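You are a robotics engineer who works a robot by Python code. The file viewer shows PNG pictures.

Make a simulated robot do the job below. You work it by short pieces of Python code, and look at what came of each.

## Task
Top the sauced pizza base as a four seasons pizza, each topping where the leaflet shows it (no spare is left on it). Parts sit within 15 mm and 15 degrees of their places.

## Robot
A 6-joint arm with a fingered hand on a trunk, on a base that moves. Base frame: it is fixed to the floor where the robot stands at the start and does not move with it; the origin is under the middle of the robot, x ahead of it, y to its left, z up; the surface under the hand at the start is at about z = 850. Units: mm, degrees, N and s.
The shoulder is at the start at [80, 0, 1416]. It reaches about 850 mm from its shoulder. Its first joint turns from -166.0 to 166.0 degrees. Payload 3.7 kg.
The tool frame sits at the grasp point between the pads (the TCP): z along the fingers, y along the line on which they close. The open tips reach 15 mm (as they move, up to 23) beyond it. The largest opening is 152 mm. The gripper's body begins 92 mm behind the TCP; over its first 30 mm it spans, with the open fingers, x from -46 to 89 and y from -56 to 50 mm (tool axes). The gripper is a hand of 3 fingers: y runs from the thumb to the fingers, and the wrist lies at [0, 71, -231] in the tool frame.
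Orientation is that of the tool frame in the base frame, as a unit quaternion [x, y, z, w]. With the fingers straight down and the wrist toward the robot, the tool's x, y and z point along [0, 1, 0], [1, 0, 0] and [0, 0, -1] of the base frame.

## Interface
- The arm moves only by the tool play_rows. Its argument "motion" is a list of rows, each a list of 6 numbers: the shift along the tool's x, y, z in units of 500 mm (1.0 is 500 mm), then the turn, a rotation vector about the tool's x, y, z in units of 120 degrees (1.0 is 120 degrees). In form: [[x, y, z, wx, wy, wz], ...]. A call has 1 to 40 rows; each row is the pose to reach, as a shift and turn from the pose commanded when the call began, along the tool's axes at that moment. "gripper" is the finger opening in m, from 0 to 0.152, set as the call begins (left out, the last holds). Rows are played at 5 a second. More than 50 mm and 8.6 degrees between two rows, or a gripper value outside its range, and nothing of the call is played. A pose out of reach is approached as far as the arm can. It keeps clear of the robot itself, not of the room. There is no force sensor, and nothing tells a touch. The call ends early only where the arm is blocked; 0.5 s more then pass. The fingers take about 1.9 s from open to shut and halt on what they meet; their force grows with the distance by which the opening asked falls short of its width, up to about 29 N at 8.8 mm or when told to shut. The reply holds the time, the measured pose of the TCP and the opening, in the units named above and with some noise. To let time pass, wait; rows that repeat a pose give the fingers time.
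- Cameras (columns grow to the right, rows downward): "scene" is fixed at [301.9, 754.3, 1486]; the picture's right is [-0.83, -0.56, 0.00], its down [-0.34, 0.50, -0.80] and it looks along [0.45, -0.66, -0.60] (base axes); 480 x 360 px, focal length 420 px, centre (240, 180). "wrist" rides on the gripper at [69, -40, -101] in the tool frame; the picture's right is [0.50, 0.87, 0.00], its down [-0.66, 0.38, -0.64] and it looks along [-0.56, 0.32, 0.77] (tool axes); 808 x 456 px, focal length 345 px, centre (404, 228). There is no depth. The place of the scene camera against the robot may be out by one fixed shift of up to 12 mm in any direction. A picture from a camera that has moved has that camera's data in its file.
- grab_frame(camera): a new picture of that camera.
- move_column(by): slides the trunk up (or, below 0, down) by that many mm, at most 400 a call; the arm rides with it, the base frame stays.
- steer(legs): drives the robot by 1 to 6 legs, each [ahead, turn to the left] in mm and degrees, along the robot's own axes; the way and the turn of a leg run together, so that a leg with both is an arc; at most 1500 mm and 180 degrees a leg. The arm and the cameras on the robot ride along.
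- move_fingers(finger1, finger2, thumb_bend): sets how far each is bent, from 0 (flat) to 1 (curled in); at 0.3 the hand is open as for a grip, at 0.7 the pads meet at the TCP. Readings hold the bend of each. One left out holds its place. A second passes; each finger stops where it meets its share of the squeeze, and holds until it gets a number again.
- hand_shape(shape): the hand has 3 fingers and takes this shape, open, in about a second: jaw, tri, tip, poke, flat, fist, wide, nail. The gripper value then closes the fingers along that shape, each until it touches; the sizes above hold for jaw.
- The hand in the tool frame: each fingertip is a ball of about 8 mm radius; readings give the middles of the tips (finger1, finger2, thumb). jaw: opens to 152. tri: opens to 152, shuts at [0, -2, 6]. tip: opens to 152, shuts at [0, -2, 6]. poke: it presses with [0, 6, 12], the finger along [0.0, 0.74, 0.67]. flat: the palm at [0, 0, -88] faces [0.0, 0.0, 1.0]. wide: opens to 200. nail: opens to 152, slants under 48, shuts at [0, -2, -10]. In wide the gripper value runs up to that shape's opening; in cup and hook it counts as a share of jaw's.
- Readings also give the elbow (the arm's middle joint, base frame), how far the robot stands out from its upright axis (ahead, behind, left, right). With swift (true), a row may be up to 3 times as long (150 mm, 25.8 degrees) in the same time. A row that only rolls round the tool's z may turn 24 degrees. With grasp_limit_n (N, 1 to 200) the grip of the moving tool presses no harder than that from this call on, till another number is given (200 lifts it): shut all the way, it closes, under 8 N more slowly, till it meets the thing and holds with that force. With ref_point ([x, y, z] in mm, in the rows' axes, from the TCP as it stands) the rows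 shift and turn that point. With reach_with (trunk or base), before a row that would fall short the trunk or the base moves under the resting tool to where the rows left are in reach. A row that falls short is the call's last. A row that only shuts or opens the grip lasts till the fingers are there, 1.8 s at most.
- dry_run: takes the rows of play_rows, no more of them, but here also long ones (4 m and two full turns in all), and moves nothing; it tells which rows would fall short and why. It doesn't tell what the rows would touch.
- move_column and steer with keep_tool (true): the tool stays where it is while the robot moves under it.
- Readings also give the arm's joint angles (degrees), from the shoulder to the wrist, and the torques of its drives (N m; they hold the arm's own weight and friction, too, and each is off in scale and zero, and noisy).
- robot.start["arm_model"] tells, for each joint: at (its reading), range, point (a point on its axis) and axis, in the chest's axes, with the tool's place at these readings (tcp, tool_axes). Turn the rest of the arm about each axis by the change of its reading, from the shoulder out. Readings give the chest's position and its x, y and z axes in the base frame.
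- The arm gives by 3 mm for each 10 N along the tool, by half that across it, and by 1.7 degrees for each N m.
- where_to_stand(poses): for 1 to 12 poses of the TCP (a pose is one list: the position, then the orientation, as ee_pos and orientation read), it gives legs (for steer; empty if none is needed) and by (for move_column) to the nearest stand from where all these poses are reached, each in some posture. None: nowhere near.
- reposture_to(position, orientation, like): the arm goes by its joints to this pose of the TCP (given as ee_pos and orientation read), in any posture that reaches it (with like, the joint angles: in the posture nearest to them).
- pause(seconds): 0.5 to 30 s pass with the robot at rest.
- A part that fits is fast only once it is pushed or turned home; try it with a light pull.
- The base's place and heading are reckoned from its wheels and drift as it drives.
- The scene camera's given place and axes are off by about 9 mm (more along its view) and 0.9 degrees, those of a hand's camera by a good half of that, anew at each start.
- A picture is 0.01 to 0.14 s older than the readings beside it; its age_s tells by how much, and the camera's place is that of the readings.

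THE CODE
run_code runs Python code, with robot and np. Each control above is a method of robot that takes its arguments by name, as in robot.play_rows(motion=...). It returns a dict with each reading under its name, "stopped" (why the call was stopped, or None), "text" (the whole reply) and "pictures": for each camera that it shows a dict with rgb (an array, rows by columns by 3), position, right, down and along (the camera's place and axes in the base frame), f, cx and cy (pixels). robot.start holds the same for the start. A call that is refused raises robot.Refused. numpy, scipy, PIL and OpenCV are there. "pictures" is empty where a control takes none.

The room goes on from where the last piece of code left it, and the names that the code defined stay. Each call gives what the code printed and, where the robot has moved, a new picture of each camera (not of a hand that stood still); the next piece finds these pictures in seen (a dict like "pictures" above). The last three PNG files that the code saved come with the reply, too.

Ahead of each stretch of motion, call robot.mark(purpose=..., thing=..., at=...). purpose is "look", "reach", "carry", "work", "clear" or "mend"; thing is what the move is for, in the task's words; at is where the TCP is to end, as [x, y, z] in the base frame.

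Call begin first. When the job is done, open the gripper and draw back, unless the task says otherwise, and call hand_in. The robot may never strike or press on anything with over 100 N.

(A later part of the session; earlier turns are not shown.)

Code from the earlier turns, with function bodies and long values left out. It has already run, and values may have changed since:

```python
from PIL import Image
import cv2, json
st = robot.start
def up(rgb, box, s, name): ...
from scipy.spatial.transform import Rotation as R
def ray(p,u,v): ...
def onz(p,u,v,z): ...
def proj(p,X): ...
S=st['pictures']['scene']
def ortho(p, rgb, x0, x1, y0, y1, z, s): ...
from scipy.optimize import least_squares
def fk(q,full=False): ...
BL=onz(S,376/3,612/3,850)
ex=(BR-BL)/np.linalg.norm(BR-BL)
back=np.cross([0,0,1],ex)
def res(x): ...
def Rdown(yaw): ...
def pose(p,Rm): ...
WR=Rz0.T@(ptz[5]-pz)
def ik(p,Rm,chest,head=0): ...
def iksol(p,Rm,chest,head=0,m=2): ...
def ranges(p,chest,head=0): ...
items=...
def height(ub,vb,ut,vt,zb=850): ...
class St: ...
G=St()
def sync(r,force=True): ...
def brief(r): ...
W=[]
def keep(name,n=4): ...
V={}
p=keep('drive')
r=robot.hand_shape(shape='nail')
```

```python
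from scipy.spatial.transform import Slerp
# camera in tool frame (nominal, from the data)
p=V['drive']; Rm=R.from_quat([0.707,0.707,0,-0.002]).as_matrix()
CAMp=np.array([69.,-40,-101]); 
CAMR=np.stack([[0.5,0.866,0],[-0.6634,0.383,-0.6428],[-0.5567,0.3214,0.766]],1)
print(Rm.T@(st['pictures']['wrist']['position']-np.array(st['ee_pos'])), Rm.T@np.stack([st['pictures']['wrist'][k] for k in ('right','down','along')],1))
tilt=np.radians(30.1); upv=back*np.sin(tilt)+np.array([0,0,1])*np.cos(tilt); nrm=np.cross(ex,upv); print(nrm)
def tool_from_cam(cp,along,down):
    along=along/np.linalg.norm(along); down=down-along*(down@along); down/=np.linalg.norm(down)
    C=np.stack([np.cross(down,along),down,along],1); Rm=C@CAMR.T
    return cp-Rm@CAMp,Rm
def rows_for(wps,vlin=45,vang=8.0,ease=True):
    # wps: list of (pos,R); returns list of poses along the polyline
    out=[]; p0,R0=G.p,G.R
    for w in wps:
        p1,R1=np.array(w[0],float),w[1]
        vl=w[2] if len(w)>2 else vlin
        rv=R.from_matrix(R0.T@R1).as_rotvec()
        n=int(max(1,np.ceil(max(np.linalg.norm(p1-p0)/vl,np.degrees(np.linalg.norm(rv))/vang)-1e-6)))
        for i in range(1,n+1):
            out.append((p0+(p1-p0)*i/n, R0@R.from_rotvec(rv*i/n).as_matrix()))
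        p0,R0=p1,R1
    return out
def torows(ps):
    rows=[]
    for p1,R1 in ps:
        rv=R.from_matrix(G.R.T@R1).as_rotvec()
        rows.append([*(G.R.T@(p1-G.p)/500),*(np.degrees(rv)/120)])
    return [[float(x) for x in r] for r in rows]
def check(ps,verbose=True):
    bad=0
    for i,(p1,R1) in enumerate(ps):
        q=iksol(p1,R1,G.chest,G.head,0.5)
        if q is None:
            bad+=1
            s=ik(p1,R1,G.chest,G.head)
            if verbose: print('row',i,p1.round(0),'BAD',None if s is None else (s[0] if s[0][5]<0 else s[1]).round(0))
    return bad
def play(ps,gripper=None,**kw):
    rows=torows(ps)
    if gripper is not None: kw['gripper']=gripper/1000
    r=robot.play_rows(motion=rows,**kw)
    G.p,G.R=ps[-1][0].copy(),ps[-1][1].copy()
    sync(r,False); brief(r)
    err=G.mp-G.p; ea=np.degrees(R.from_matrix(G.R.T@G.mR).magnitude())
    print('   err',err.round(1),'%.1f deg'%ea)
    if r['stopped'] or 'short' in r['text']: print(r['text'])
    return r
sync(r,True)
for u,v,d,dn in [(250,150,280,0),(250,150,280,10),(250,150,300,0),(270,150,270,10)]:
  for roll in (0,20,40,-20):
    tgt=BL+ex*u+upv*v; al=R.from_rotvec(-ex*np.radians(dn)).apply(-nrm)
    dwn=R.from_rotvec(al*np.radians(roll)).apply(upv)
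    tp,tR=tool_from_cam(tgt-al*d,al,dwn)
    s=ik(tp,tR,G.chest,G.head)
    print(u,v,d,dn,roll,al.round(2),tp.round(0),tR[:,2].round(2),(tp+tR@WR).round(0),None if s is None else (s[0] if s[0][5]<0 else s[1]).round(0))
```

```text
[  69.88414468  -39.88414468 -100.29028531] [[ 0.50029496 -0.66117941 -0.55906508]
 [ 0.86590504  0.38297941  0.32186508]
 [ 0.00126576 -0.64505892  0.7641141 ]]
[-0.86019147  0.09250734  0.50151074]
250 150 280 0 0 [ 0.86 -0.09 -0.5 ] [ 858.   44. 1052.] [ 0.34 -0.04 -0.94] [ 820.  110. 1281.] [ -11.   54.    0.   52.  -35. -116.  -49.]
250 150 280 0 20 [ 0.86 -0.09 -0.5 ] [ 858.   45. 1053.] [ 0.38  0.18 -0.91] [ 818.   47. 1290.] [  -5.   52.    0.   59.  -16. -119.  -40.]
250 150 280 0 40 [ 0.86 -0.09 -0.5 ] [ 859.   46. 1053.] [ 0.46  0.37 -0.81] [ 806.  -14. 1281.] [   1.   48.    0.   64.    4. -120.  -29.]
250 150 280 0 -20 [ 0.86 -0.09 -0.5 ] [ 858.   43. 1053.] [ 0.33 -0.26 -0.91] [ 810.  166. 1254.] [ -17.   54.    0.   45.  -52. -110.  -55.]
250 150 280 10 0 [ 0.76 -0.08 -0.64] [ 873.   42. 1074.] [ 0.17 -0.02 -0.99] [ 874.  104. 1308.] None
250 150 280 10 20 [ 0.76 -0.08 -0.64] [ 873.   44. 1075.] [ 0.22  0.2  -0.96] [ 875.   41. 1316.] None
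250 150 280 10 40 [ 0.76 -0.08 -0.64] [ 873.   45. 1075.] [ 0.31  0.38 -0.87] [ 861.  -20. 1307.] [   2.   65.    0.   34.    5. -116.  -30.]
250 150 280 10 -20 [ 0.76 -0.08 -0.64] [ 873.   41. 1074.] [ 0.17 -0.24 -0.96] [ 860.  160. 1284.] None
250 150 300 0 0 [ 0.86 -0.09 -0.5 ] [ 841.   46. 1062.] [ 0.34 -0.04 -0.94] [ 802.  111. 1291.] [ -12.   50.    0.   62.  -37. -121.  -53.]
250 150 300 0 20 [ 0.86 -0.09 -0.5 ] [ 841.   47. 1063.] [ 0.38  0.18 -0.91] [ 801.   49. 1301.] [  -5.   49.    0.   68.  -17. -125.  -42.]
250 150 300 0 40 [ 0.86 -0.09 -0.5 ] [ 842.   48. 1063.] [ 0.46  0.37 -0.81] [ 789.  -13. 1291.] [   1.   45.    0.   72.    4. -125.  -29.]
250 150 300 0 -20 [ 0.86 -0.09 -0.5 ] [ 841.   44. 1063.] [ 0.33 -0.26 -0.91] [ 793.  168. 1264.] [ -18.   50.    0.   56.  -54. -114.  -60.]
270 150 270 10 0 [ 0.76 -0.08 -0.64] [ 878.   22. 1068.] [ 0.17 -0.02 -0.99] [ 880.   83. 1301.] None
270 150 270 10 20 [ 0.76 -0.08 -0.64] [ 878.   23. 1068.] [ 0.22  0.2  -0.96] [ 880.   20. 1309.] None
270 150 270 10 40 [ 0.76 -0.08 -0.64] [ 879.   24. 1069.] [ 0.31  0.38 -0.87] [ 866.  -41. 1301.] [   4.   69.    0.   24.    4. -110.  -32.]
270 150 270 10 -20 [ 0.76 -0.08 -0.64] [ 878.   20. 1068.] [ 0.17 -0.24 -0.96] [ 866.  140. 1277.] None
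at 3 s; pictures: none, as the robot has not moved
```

```python
def chestR(): return R.from_euler('z',G.head,degrees=True).as_matrix()
def fkb(q):
    p_,R_=fk(q); return chestR()@p_+G.chest, chestR()@R_
def resample(ps,vlin=45,vang=8.0):
    # ps dense list of poses beginning at the present one -> rows of even size, eased at both ends
    d=[0]
    for (a,A),(b,B) in zip(ps[:-1],ps[1:]):
        d.append(d[-1]+max(np.linalg.norm(b-a)/vlin,np.degrees(R.from_matrix(A.T@B).magnitude())/vang,1e-6))
    d=np.array(d); n=int(np.ceil(d[-1]-1e-3)); n=max(n,1)
    s=np.arange(1,n+1)/n*d[-1]; s=np.minimum(s,d[-1])
    P=np.array([a for a,_ in ps]); sl=Slerp(d,R.from_matrix([A for _,A in ps]))
    return [(np.array([np.interp(x,d,P[:,k]) for k in range(3)]),sl(x).as_matrix()) for x in s]
u,v,d,dn,roll=250,150,270,-10,-5
tgt=BL+ex*u+upv*v; al=R.from_rotvec(-ex*np.radians(dn)).apply(-nrm)
dwn=R.from_rotvec(al*np.radians(roll)).apply(upv)
tp,tR=tool_from_cam(tgt-al*d,al,dwn)
q1=iksol(tp,tR,G.chest,G.head); print(tp,tR[:,2],q1)
q0=np.array(G.r['joint angles'])
dense=[fkb(q0+(q1-q0)*t) for t in np.linspace(0,1,41)]
dp0=G.p-dense[0][0]
dense=[(a+dp0*(1-t),A) for (a,A),t in zip(dense,np.linspace(0,1,41))]
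ps=resample(dense)
for a,A in ps: print(a.round(0),A[:,2].round(2), [round(float((a+A@np.array(t)-BL)@nrm)) for t in G.r['fingertips']])
print(robot.dry_run(motion=torows(ps))['text'])
```

```text
[ 856.8372103    43.61905895 1024.76158733] [ 0.49042955 -0.10908888 -0.86459604] [ -14.44076349   43.73465784    0.           63.3352751   -41.09465582
 -109.11846486  -45.60800376]
[ 750. -268. 1058.] [ 0.04 -0.04 -1.  ] [192, 169, 285]
[ 779. -238. 1048.] [ 0.08 -0.08 -0.99] [171, 138, 254]
[ 805. -204. 1040.] [ 0.13 -0.11 -0.98] [154, 113, 226]
[ 827. -167. 1033.] [ 0.19 -0.13 -0.97] [142, 93, 202]
[ 843. -127. 1028.] [ 0.25 -0.15 -0.96] [134, 80, 182]
[ 855.  -86. 1025.] [ 0.31 -0.15 -0.94] [131, 73, 168]
[ 861.  -43. 1023.] [ 0.37 -0.15 -0.92] [134, 72, 158]
[8.620e+02 1.000e+00 1.023e+03] [ 0.43 -0.13 -0.89] [141, 78, 154]
[ 857.   44. 1025.] [ 0.49 -0.11 -0.87] [153, 91, 155]
would fall short: row 5, 6, 7, 8, 9 (row 5: joint 3 at its end (1 is at the shoulder); short by 46.0 mm and 7.0 degrees; another posture of the arm reaches the last pose; with reach_with the robot looks for a place from which the rows are in reach)
fingertips at the last pose, as now bent (base frame): [[830.0, 117.0, 991.0], [934.0, 40.0, 1060.0], [819.0, -28.0, 1003.0]]
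at 3 s; pictures: scene, wrist
```

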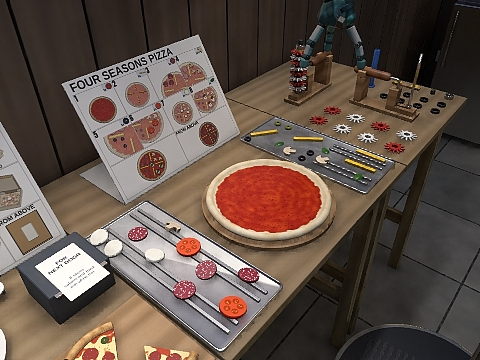

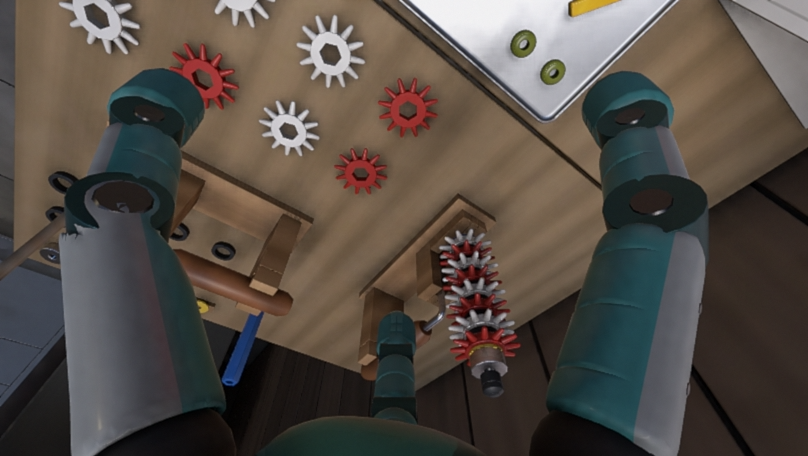

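```python
robot.mark(purpose='look',thing='leaflet',at=tp.round(0).tolist())
r=robot.reposture_to(position=tp.tolist(),orientation=R.from_matrix(tR).as_quat().tolist(),like=q1.tolist())
sync(r,True); G.p=tp.copy(); G.R=tR.copy(); brief(r); print(r['text'])
p=keep('leaf1',8)
Image.fromarray(p['rgb']).rotate(180).resize((1616,912),Image.LANCZOS).save('l1.png')
```

```text
t 5.4 stopped None pos [856.2, 42.5, 1024.9] yaw 59.2 z [ 0.489 -0.112 -0.865] gap 152.0 bend [0.3, 0.3, 0.3] 
   tips [[73.2, 42.2, 6.3], [-72.8, 41.6, 6.0], [-0.4, -84.5, 6.1]] q [-14.5, 43.8, 0.0, 63.1, -41.2, -109.2, -45.4] chest [193.8, -1.6, 1416.1]
time: 5.4
ee_pos: [856.2, 42.5, 1024.9]
orientation: [0.277, 0.925, 0.017, 0.259]
finger_gap: 152.0
shape: nail
bend: [0.3, 0.3, 0.3]
fingertips: [[73.2, 42.2, 6.3], [-72.8, 41.6, 6.0], [-0.4, -84.5, 6.1]]
joint angles: [-14.5, 43.8, 0.0, 63.1, -41.2, -109.2, -45.4]
joint torques: [-0.4, 13.1, -0.42, 4.09, -0.45, 0.3, 0.23]
elbow: [524.5, 67.6, 1192.7]
trunk travel left (down, up): [-776.0, 64.0]
robot x, y, heading: [193.8, -2.9, -0.1]
stands out: [751.0, 268.0, 304.0, 304.0]
chest position: [193.8, -1.6, 1416.1]
chest axes: [[1.0, -0.002, -0.0001], [0.002, 1.0, 0.0001], [0.0001, -0.0001, 1.0]]
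at 5 s; pictures: scene, wrist, l1.png
```

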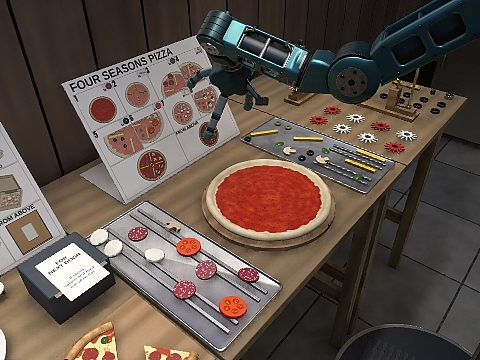

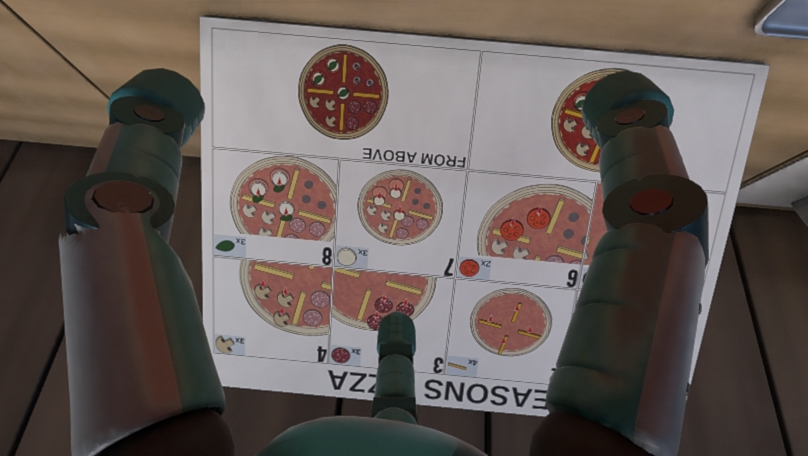

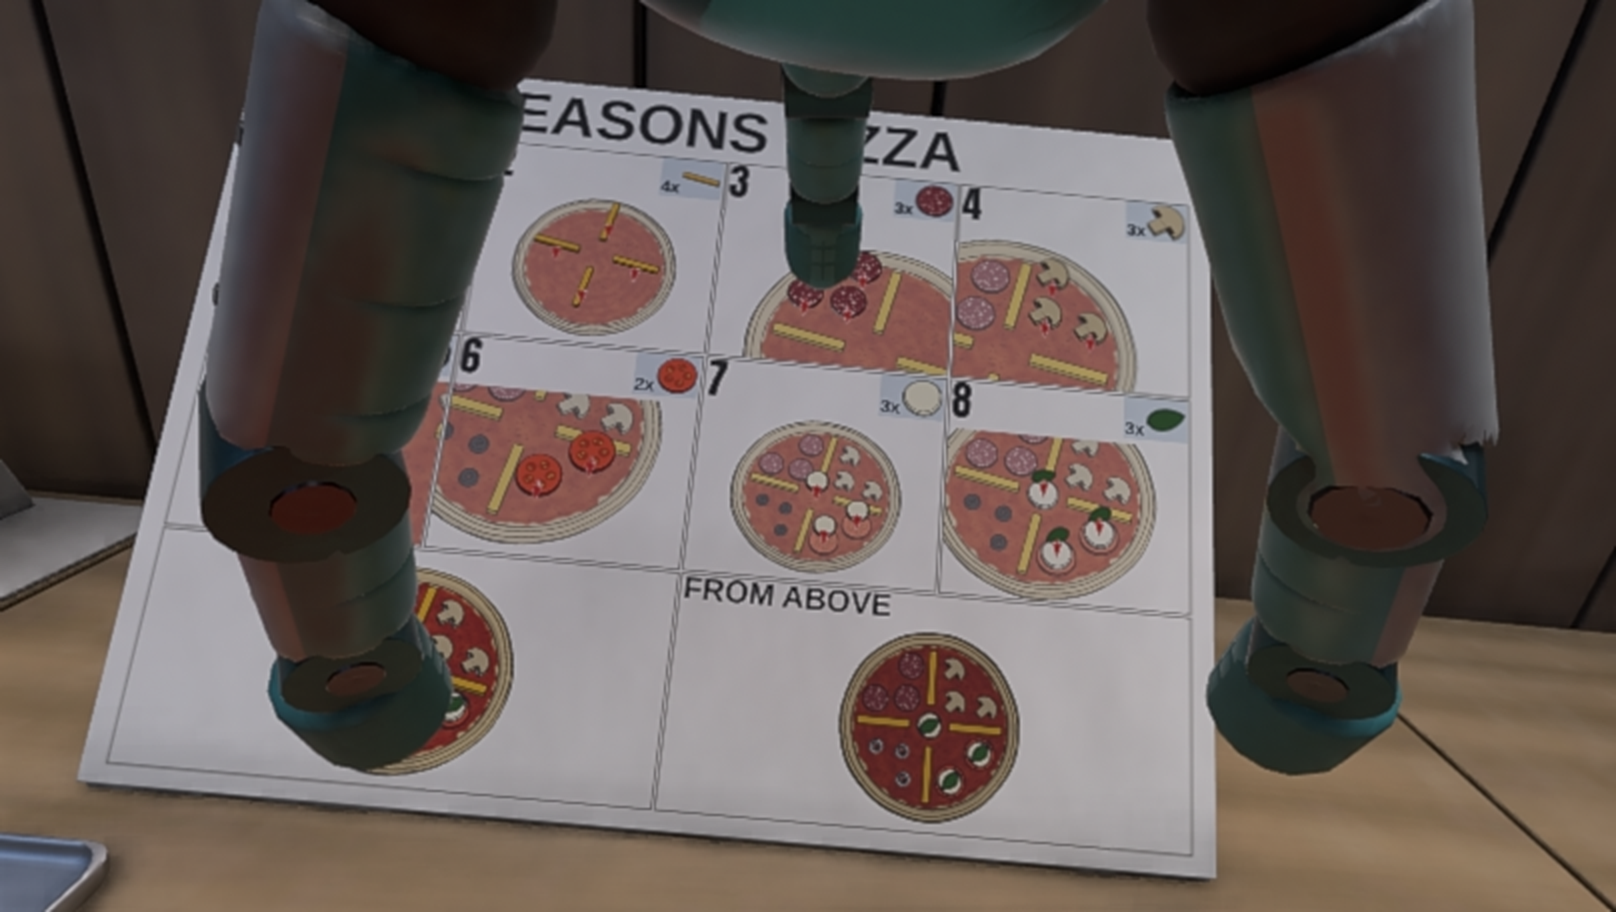

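```python
p=keep('leaf1',24)
def unrot(x,y): return (808-x/2,456-y/2)
# fit the leaflet plane from the panel's rectangle (camera frame)
cs={'pTL':(683,573),'pTR':(1190,617),'pBR':(1192,856),'pBL':(655,808),'fBL':(107,764),'fML':(165,525),'fTR':(1189,205),'sBL':(79,778),'sBR':(1215,878)}
def plane_img(p,O,eu,ev,u0,u1,v0,v1,s):
    us=np.arange(u0,u1,1/s)+.5/s; vs=np.arange(v1,v0,-1/s)-.5/s
    Vv,Uu=np.meshgrid(vs,us,indexing='ij')
    uv=proj(p,O+Uu[...,None]*eu+Vv[...,None]*ev).astype(np.float32)
    return cv2.remap(p['rgb'],uv[...,0]-.5,uv[...,1]-.5,cv2.INTER_CUBIC)
def resl(x):
    Rl=R.from_rotvec(x[:3]).as_matrix()@np.stack([ex,upv,nrm],1); O=BL+x[3:6]; m,h,H,wd=x[6:10]
    P={'sBL':(0,0),'sBR':(420,0),'fBL':(m,wd),'pBR':(420-m,wd),'pBL':(210,wd),'fML':(m,wd+h),'pTL':(210,wd+h),'pTR':(420-m,wd+h),'fTR':(420-m,H)}
    return np.concatenate([proj(p,O+Rl[:,0]*a+Rl[:,1]*b)-unrot(*cs[k]) for k,(a,b) in P.items()])
rr=least_squares(resl,[0,0,0,0,0,0,8,85,265,8]); print(rr.x.round(3),np.abs(rr.fun).max())
Rl=R.from_rotvec(rr.x[:3]).as_matrix()@np.stack([ex,upv,nrm],1); Ol=BL+rr.x[3:6]; print(Rl.round(3),Ol,np.degrees(np.arctan2(Rl[1,0],Rl[0,0])))
def gam(im,g=0.7,k=1.15): return np.clip(255*(im/255.)**g*k,0,255).astype(np.uint8)
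Image.fromarray(gam(plane_img(p,Ol,Rl[:,0],Rl[:,1],265,360,2,97,11))).save('above.png')
Image.fromarray(gam(plane_img(p,Ol,Rl[:,0],Rl[:,1],105,420,90,270,5))).save('panels.png')
```

```text
[ 7.00000e-03 -7.00000e-03  5.00000e-03  1.18870e+01  2.72000e+00
  4.82400e+00  8.66100e+00  8.72150e+01  2.71081e+02  6.50300e+00] 0.8124285415995303
[[-0.102  0.493 -0.864]
 [-0.995 -0.057  0.084]
 [-0.008  0.868  0.496]] [953.982614   288.80740744 854.8239993 ] -95.82947799949355
at 5 s; pictures: above.png, panels.png
```

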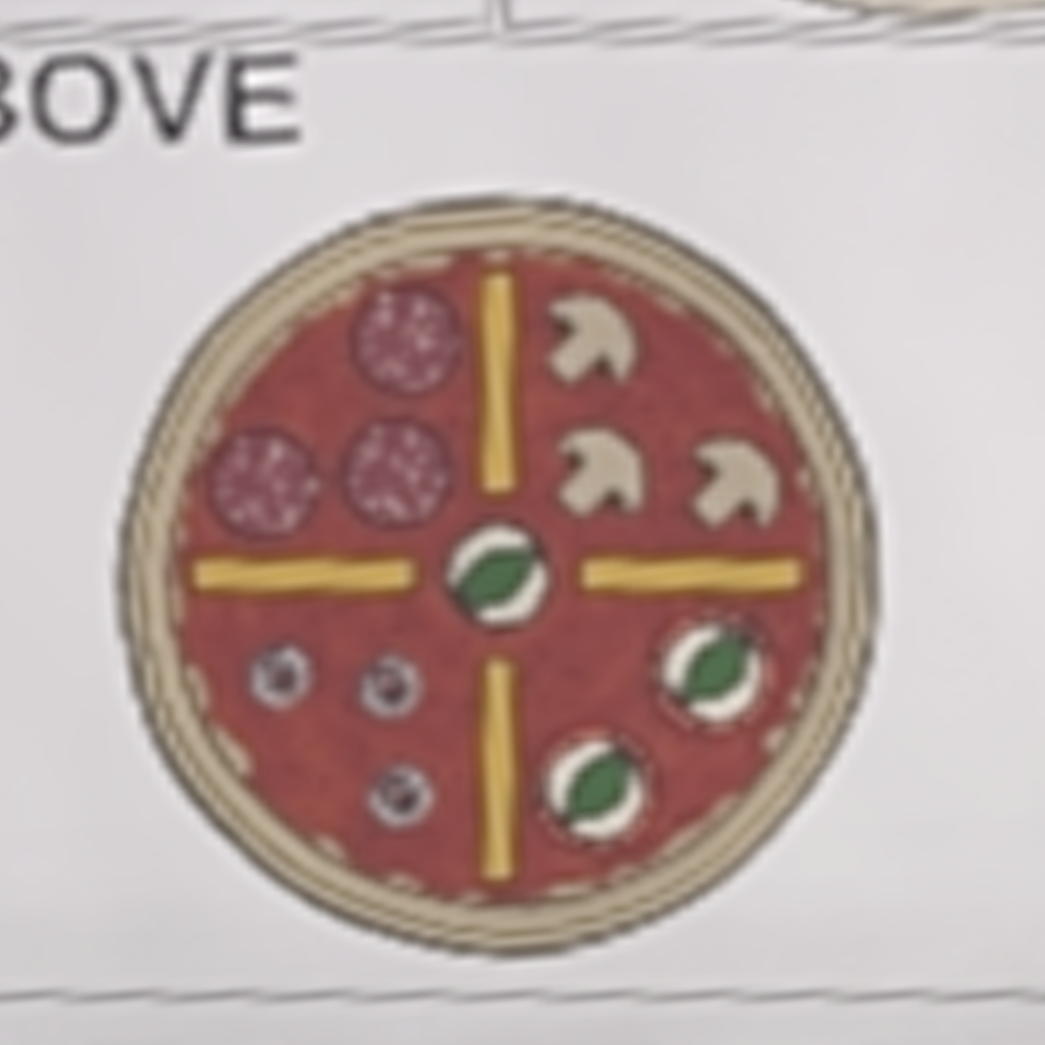

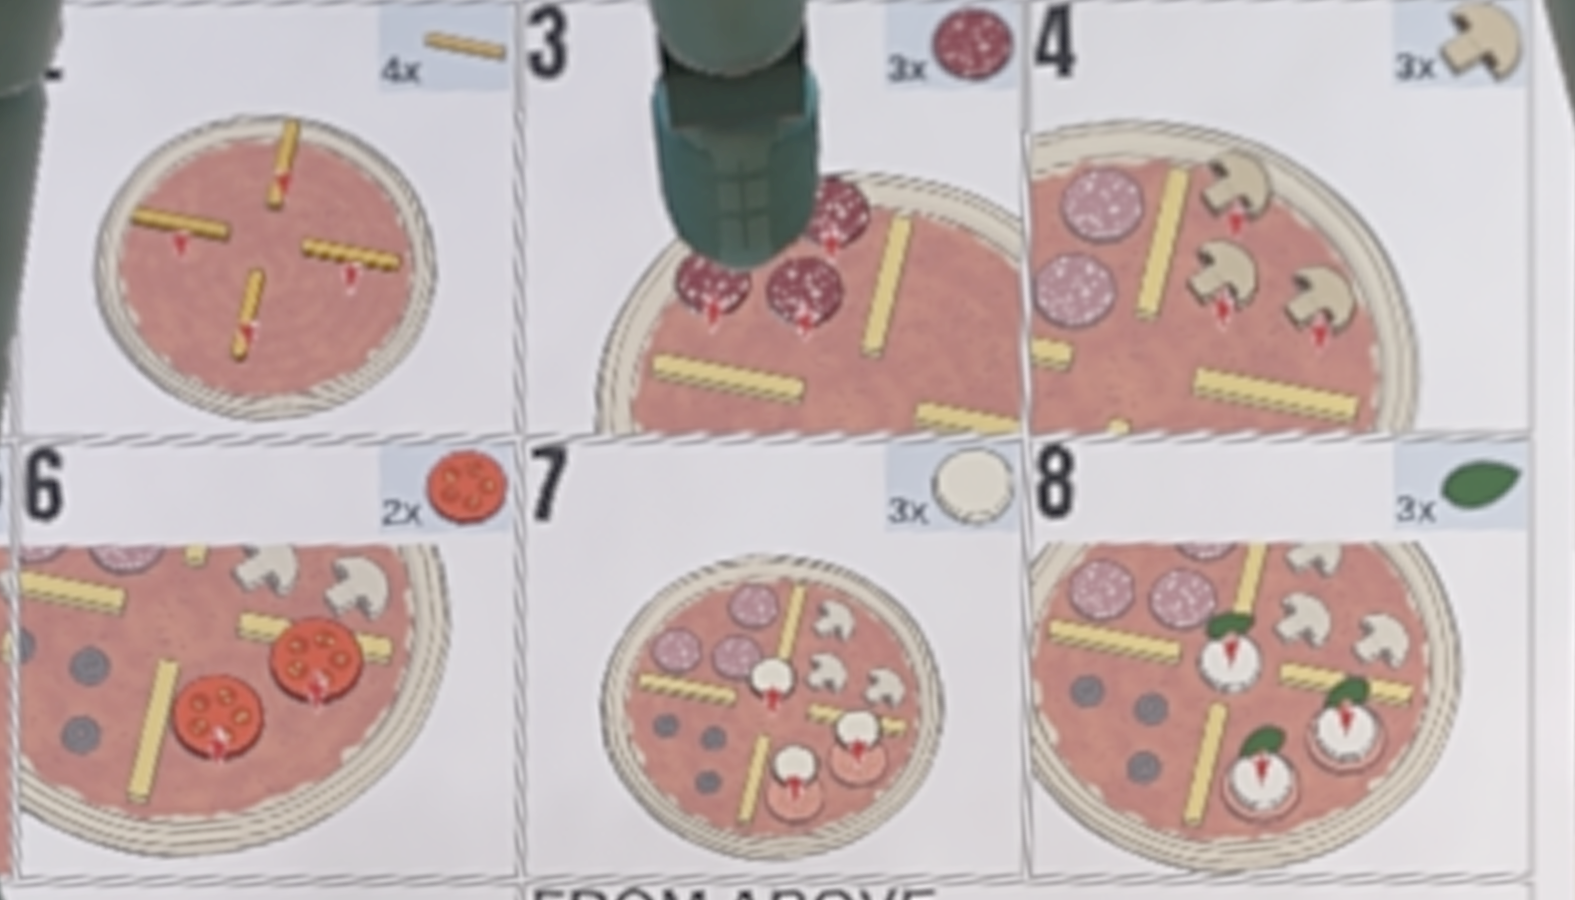

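```python
LEAF={'pF':(498,383),'pN':(498,770),'pL':(303,574),'pR':(692,574),'s1':(406,340),'s2':(397,471),'s3':(265,481),
'm1':(591,341),'m2':(600,473),'m3':(735,484),'o1':(281,677),'o2':(390,686),'o3':(401,796),'t1':(713,671),'t2':(595,790),'c':(498,575)}
def line(wps,n=20):
    out=[(G.p.copy(),G.R.copy())]
    for p1,R1 in wps:
        p0,R0=out[-1]; p1=np.array(p1,float); rv=R.from_matrix(R0.T@R1).as_rotvec()
        for i in range(1,n+1): out.append((p0+(p1-p0)*i/n,R0@R.from_rotvec(rv*i/n).as_matrix()))
    return out
ps=resample(line([([715,-200,985],Rdown(120))]))
print(len(ps),check(ps))
d=robot.dry_run(motion=torows(ps)); print(d)
```

```text
9 0
{'stopped': None, 'text': 'every row is in reach\nfingertips at the last pose, as now bent (base frame): [[631.0, -200.0, 979.0], [757.0, -127.0, 979.0], [757.0, -273.0, 979.0]]', 'every row is in reach': '', 'fingertips at the last pose, as now bent (base frame)': [[631.0, -200.0, 979.0], [757.0, -127.0, 979.0], [757.0, -273.0, 979.0]], 'pictures': {}}
at 5 s; pictures: scene, wrist
```

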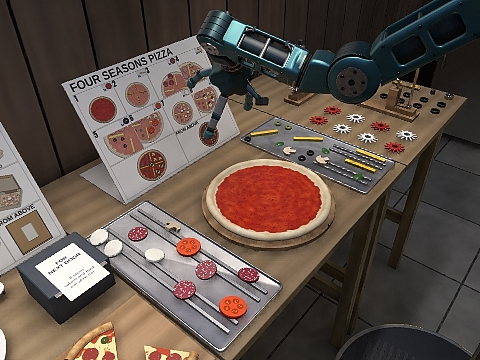

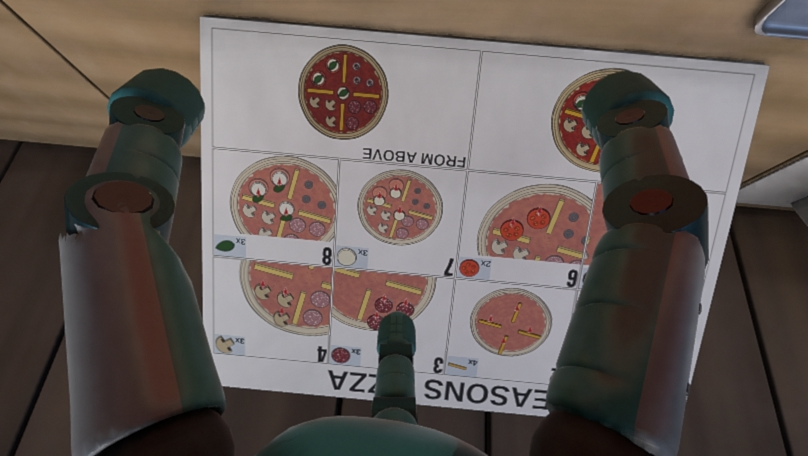

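```python
robot.mark(purpose='reach',thing='pepper strip',at=[715,-200,985])
r=play(ps,gripper=30)
p=keep('A',8)
Image.fromarray(p['rgb']).resize((1616,912),Image.LANCZOS).save('a.png')
```

```text
t 7.8 stopped None pos [714.3, -199.8, 982.8] yaw 120.0 z [-0.001  0.004 -1.   ] gap 31.3 bend [0.69, 0.69, 0.52] 
   tips [[19.2, 10.8, -11.3], [-18.3, 9.8, -11.2], [0.0, -26.1, -8.8]] q [18.7, 25.9, 0.0, 91.6, -24.9, -85.7, -144.2] chest [193.8, -1.2, 1416.1]
   err [-0.7  0.2 -2.2] 0.2 deg
at 8 s; pictures: scene, wrist, a.png
```

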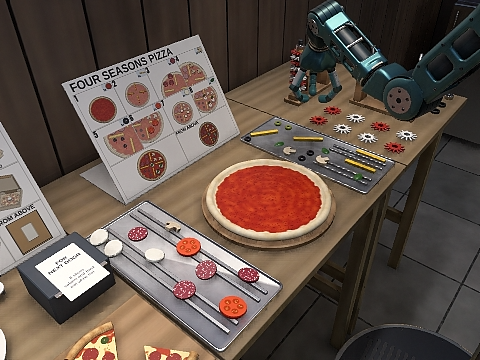

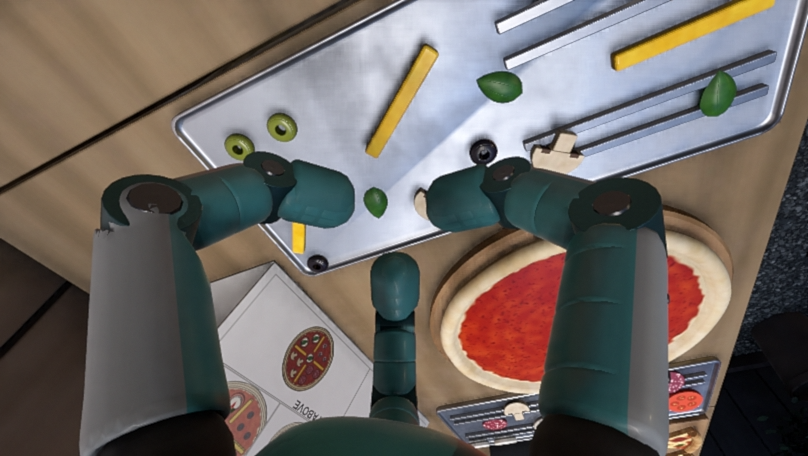

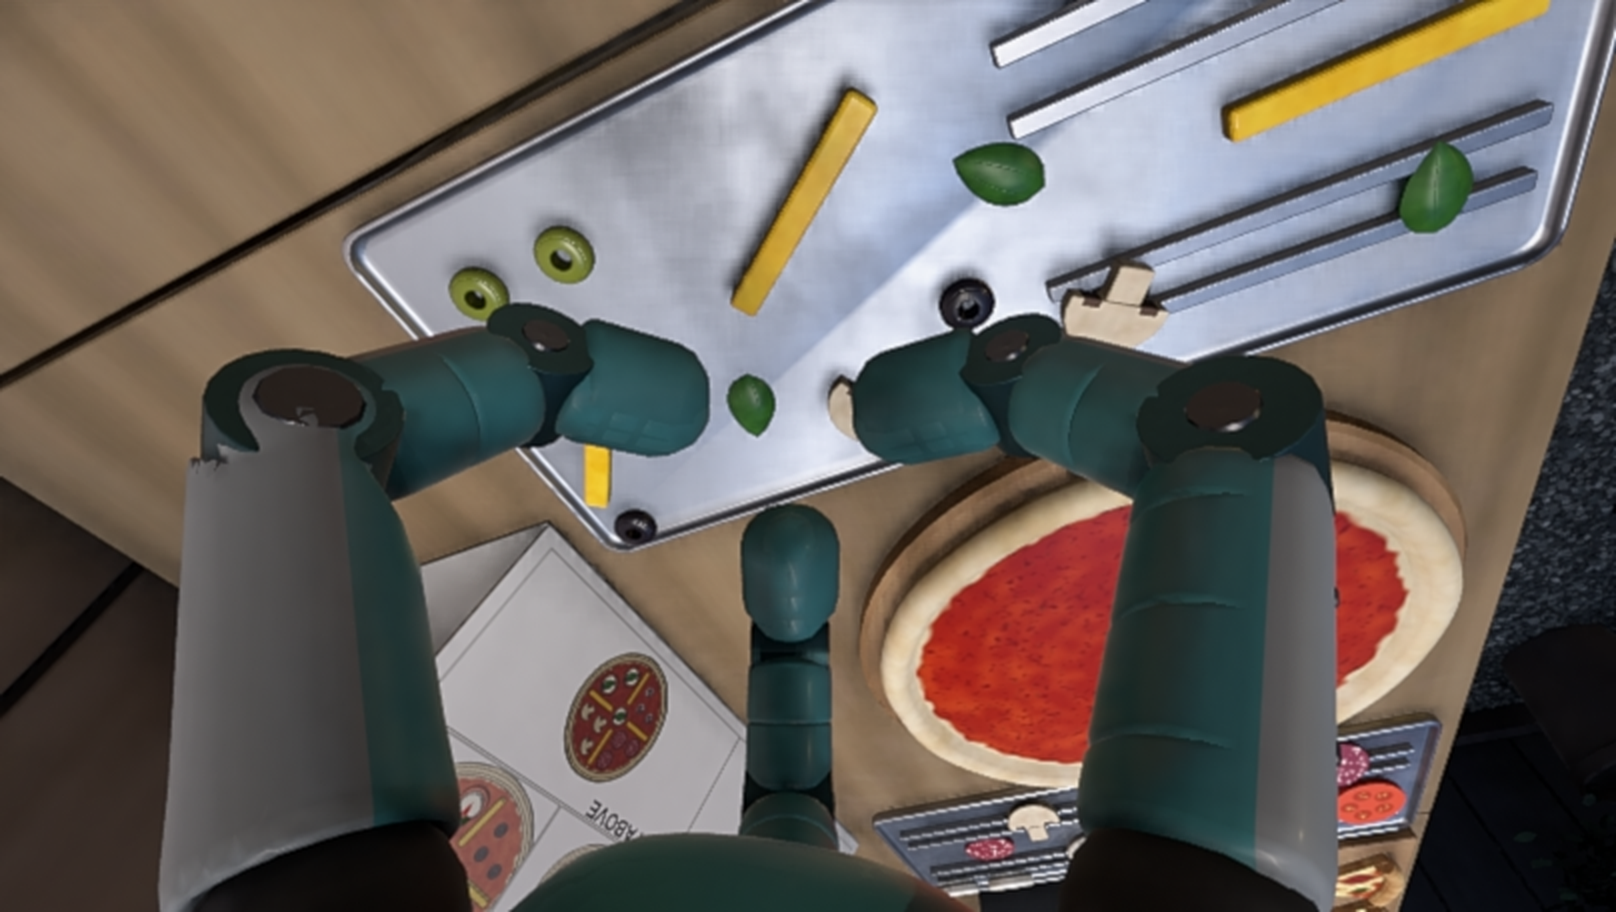

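```python
def camtool(): return dict(position=CAMp,right=CAMR[:,0],down=CAMR[:,1],along=CAMR[:,2],f=345.2,cx=404.,cy=228.)
p=V['A']; print(p['position']-G.R@CAMp, G.R.T@(p['position']-G.mp))
print((G.mR.T@np.stack([p[k] for k in ('right','down','along')],1)).round(3))
def sphere_outline(c,X,rad):
    d=np.array(X)-c['position']; D=np.linalg.norm(d); d/=D
    a=np.cross(d,[0.1,0.2,1]); a/=np.linalg.norm(a); b=np.cross(d,a); s=rad/D
    t=np.linspace(0,2*np.pi,60)[:,None]
    return proj(c,c['position']+d*np.sqrt(1-s*s)+s*(a*np.cos(t)+b*np.sin(t)))
def show(p,box,s,name,curves=(),pts=(),g=1.0):
    im=np.array(Image.fromarray(p['rgb']).crop(box).resize((int((box[2]-box[0])*s),int((box[3]-box[1])*s)),Image.LANCZOS))
    if g!=1: im=gam(im,g,1.0)
    im=np.ascontiguousarray(im)
    for c in curves: cv2.polylines(im,[((np.array(c)-box[:2])*s).round().astype(np.int32)],False,(255,0,255),1,cv2.LINE_AA)
    for q in pts:
        x,y=((np.array(q)-box[:2])*s).round().astype(int); cv2.drawMarker(im,(int(x),int(y)),(0,255,255),cv2.MARKER_CROSS,12,1)
    Image.fromarray(im).save(name)
tipsA=G.r['fingertips']
show(p,(250,130,560,340),5,'a.png',[sphere_outline(camtool(),t,8) for t in tipsA],[proj(camtool(),t) for t in tipsA],0.7)
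t0=st['fingertips']
show(V['drive'],(80,40,720,380),2.5,'b.png',[sphere_outline(camtool(),t,8) for t in t0],[proj(camtool(),t) for t in t0],0.7)
Image.fromarray(ortho(p,p['rgb'],450,920,-300,-40,853,3.5)).rotate(90,expand=True).save('c.png')
```

```text
[ 714.35575286 -200.95898385  983.7       ] [  69.53120853  -41.03158589 -101.9       ]
[[ 0.503 -0.661 -0.557]
 [ 0.864  0.386  0.322]
 [ 0.003 -0.644  0.765]]
at 8 s; pictures: a.png, b.png, c.png
```

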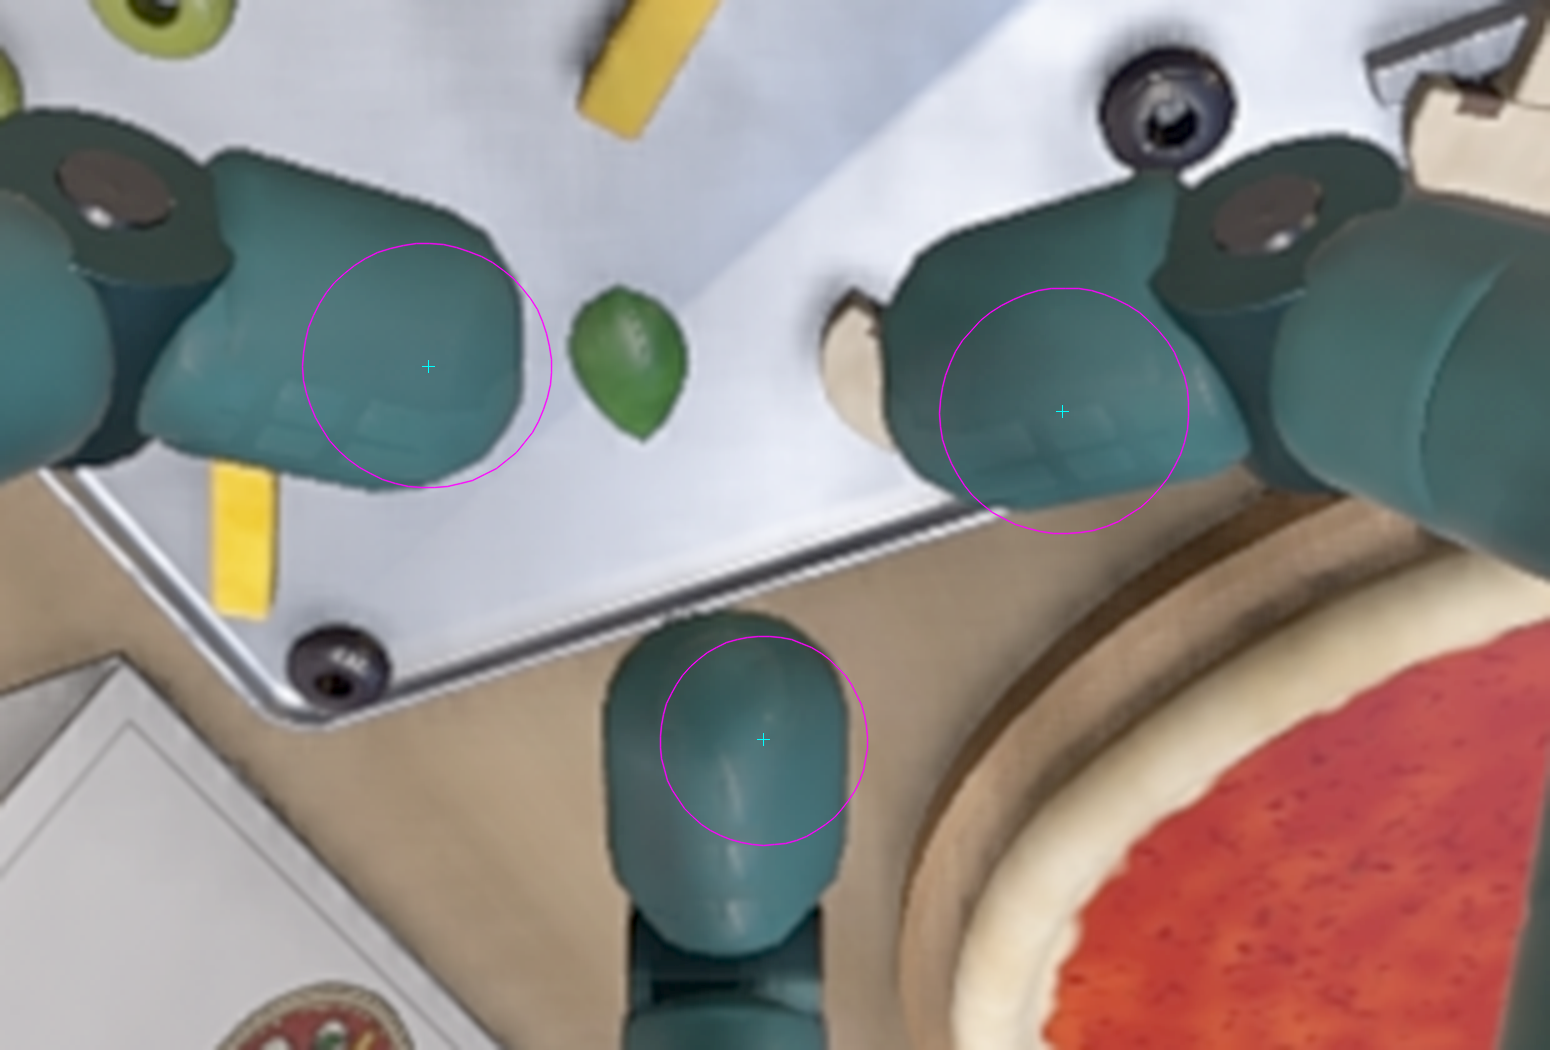

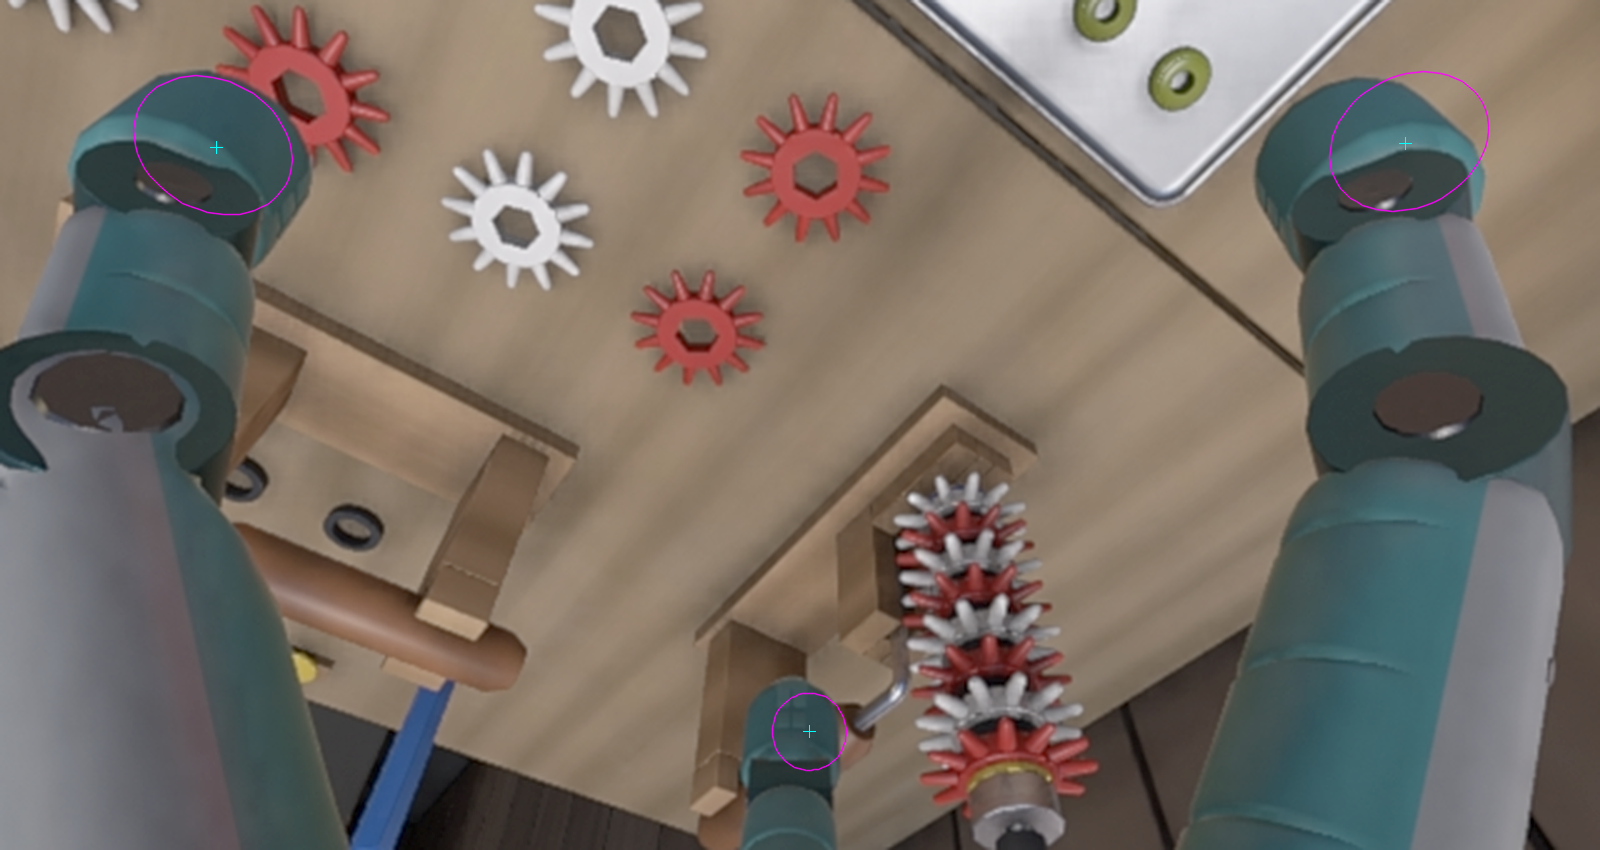

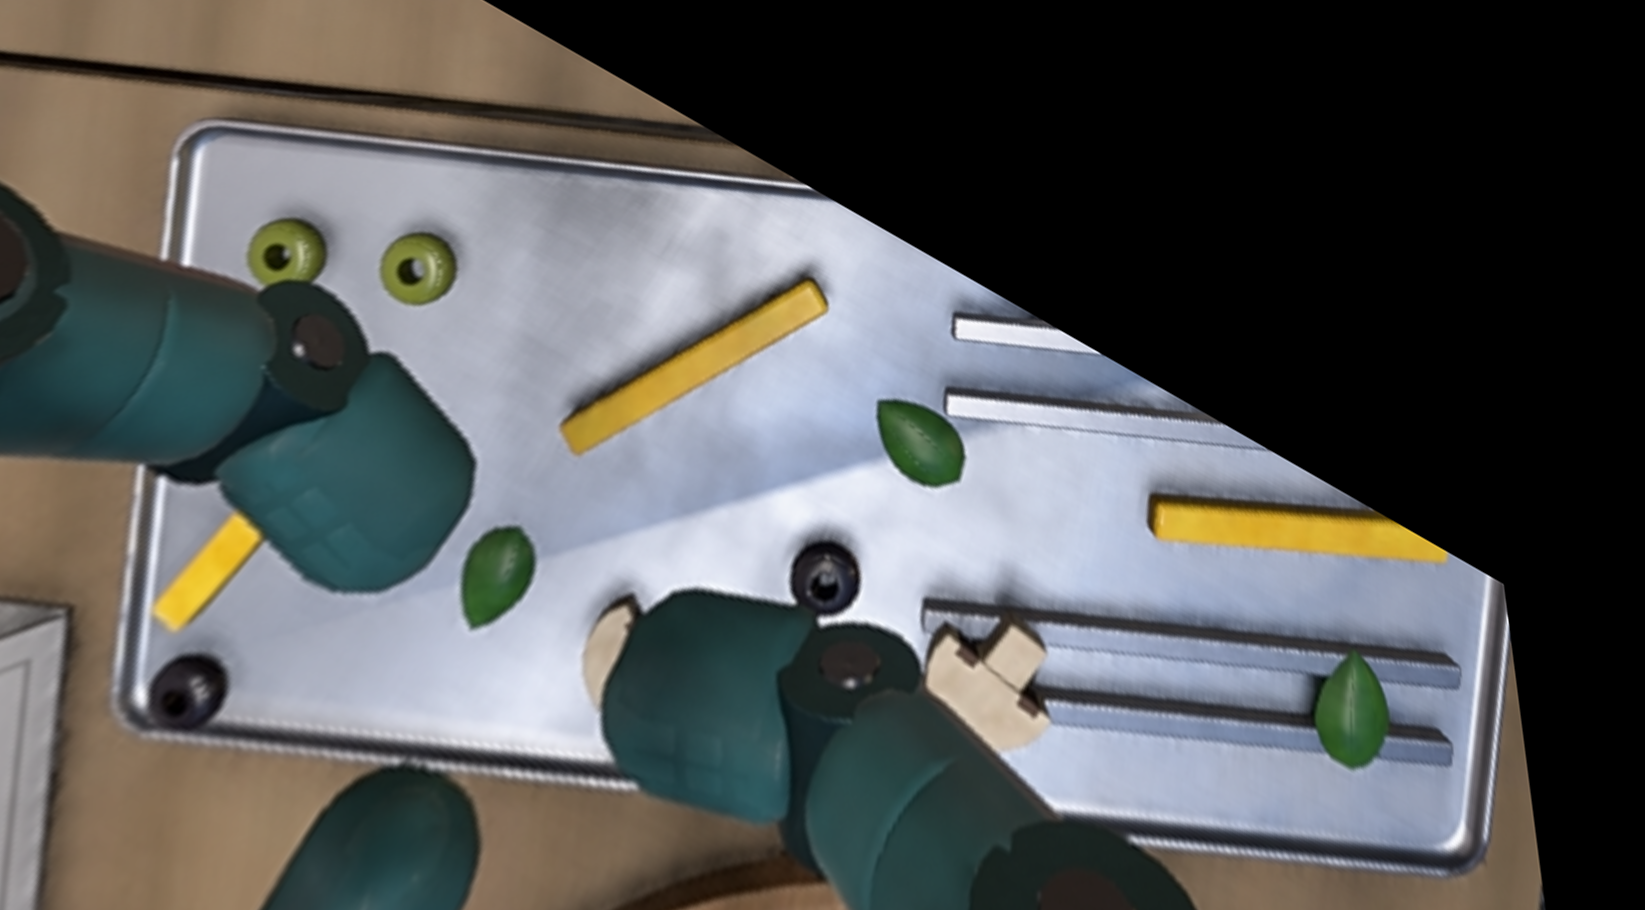

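```python
def tcp_for(obj,yaw,off=(0,-6.5)):
    Rm=Rdown(yaw); return np.array(obj,float)-Rm@np.array([off[0],off[1],0])
t=tcp_for([719,-197,900],120.7)
robot.mark(purpose='reach',thing='pepper strip',at=[*t[:2].round(0).tolist(),853])
ps=resample(line([(t,Rdown(120.7))]),vlin=30); check(ps)
r=play(ps)
p=keep('B',8)
Image.fromarray(p['rgb']).resize((1616,912),Image.LANCZOS).save('a.png')
```

```text
t 9.1 stopped None pos [717.4, -192.3, 898.3] yaw 120.5 z [ 0.001  0.002 -1.   ] gap 29.0 bend [0.68, 0.68, 0.54] 
   tips [[19.8, 11.8, -10.4], [-19.4, 11.9, -10.1], [-0.5, -23.9, -9.9]] q [17.7, 22.7, 0.0, 78.0, -26.7, -70.8, -136.2] chest [193.6, -1.5, 1416.1]
   err [ 1.7 -0.9 -1.7] 0.3 deg
at 9 s; pictures: scene, wrist, a.png
```

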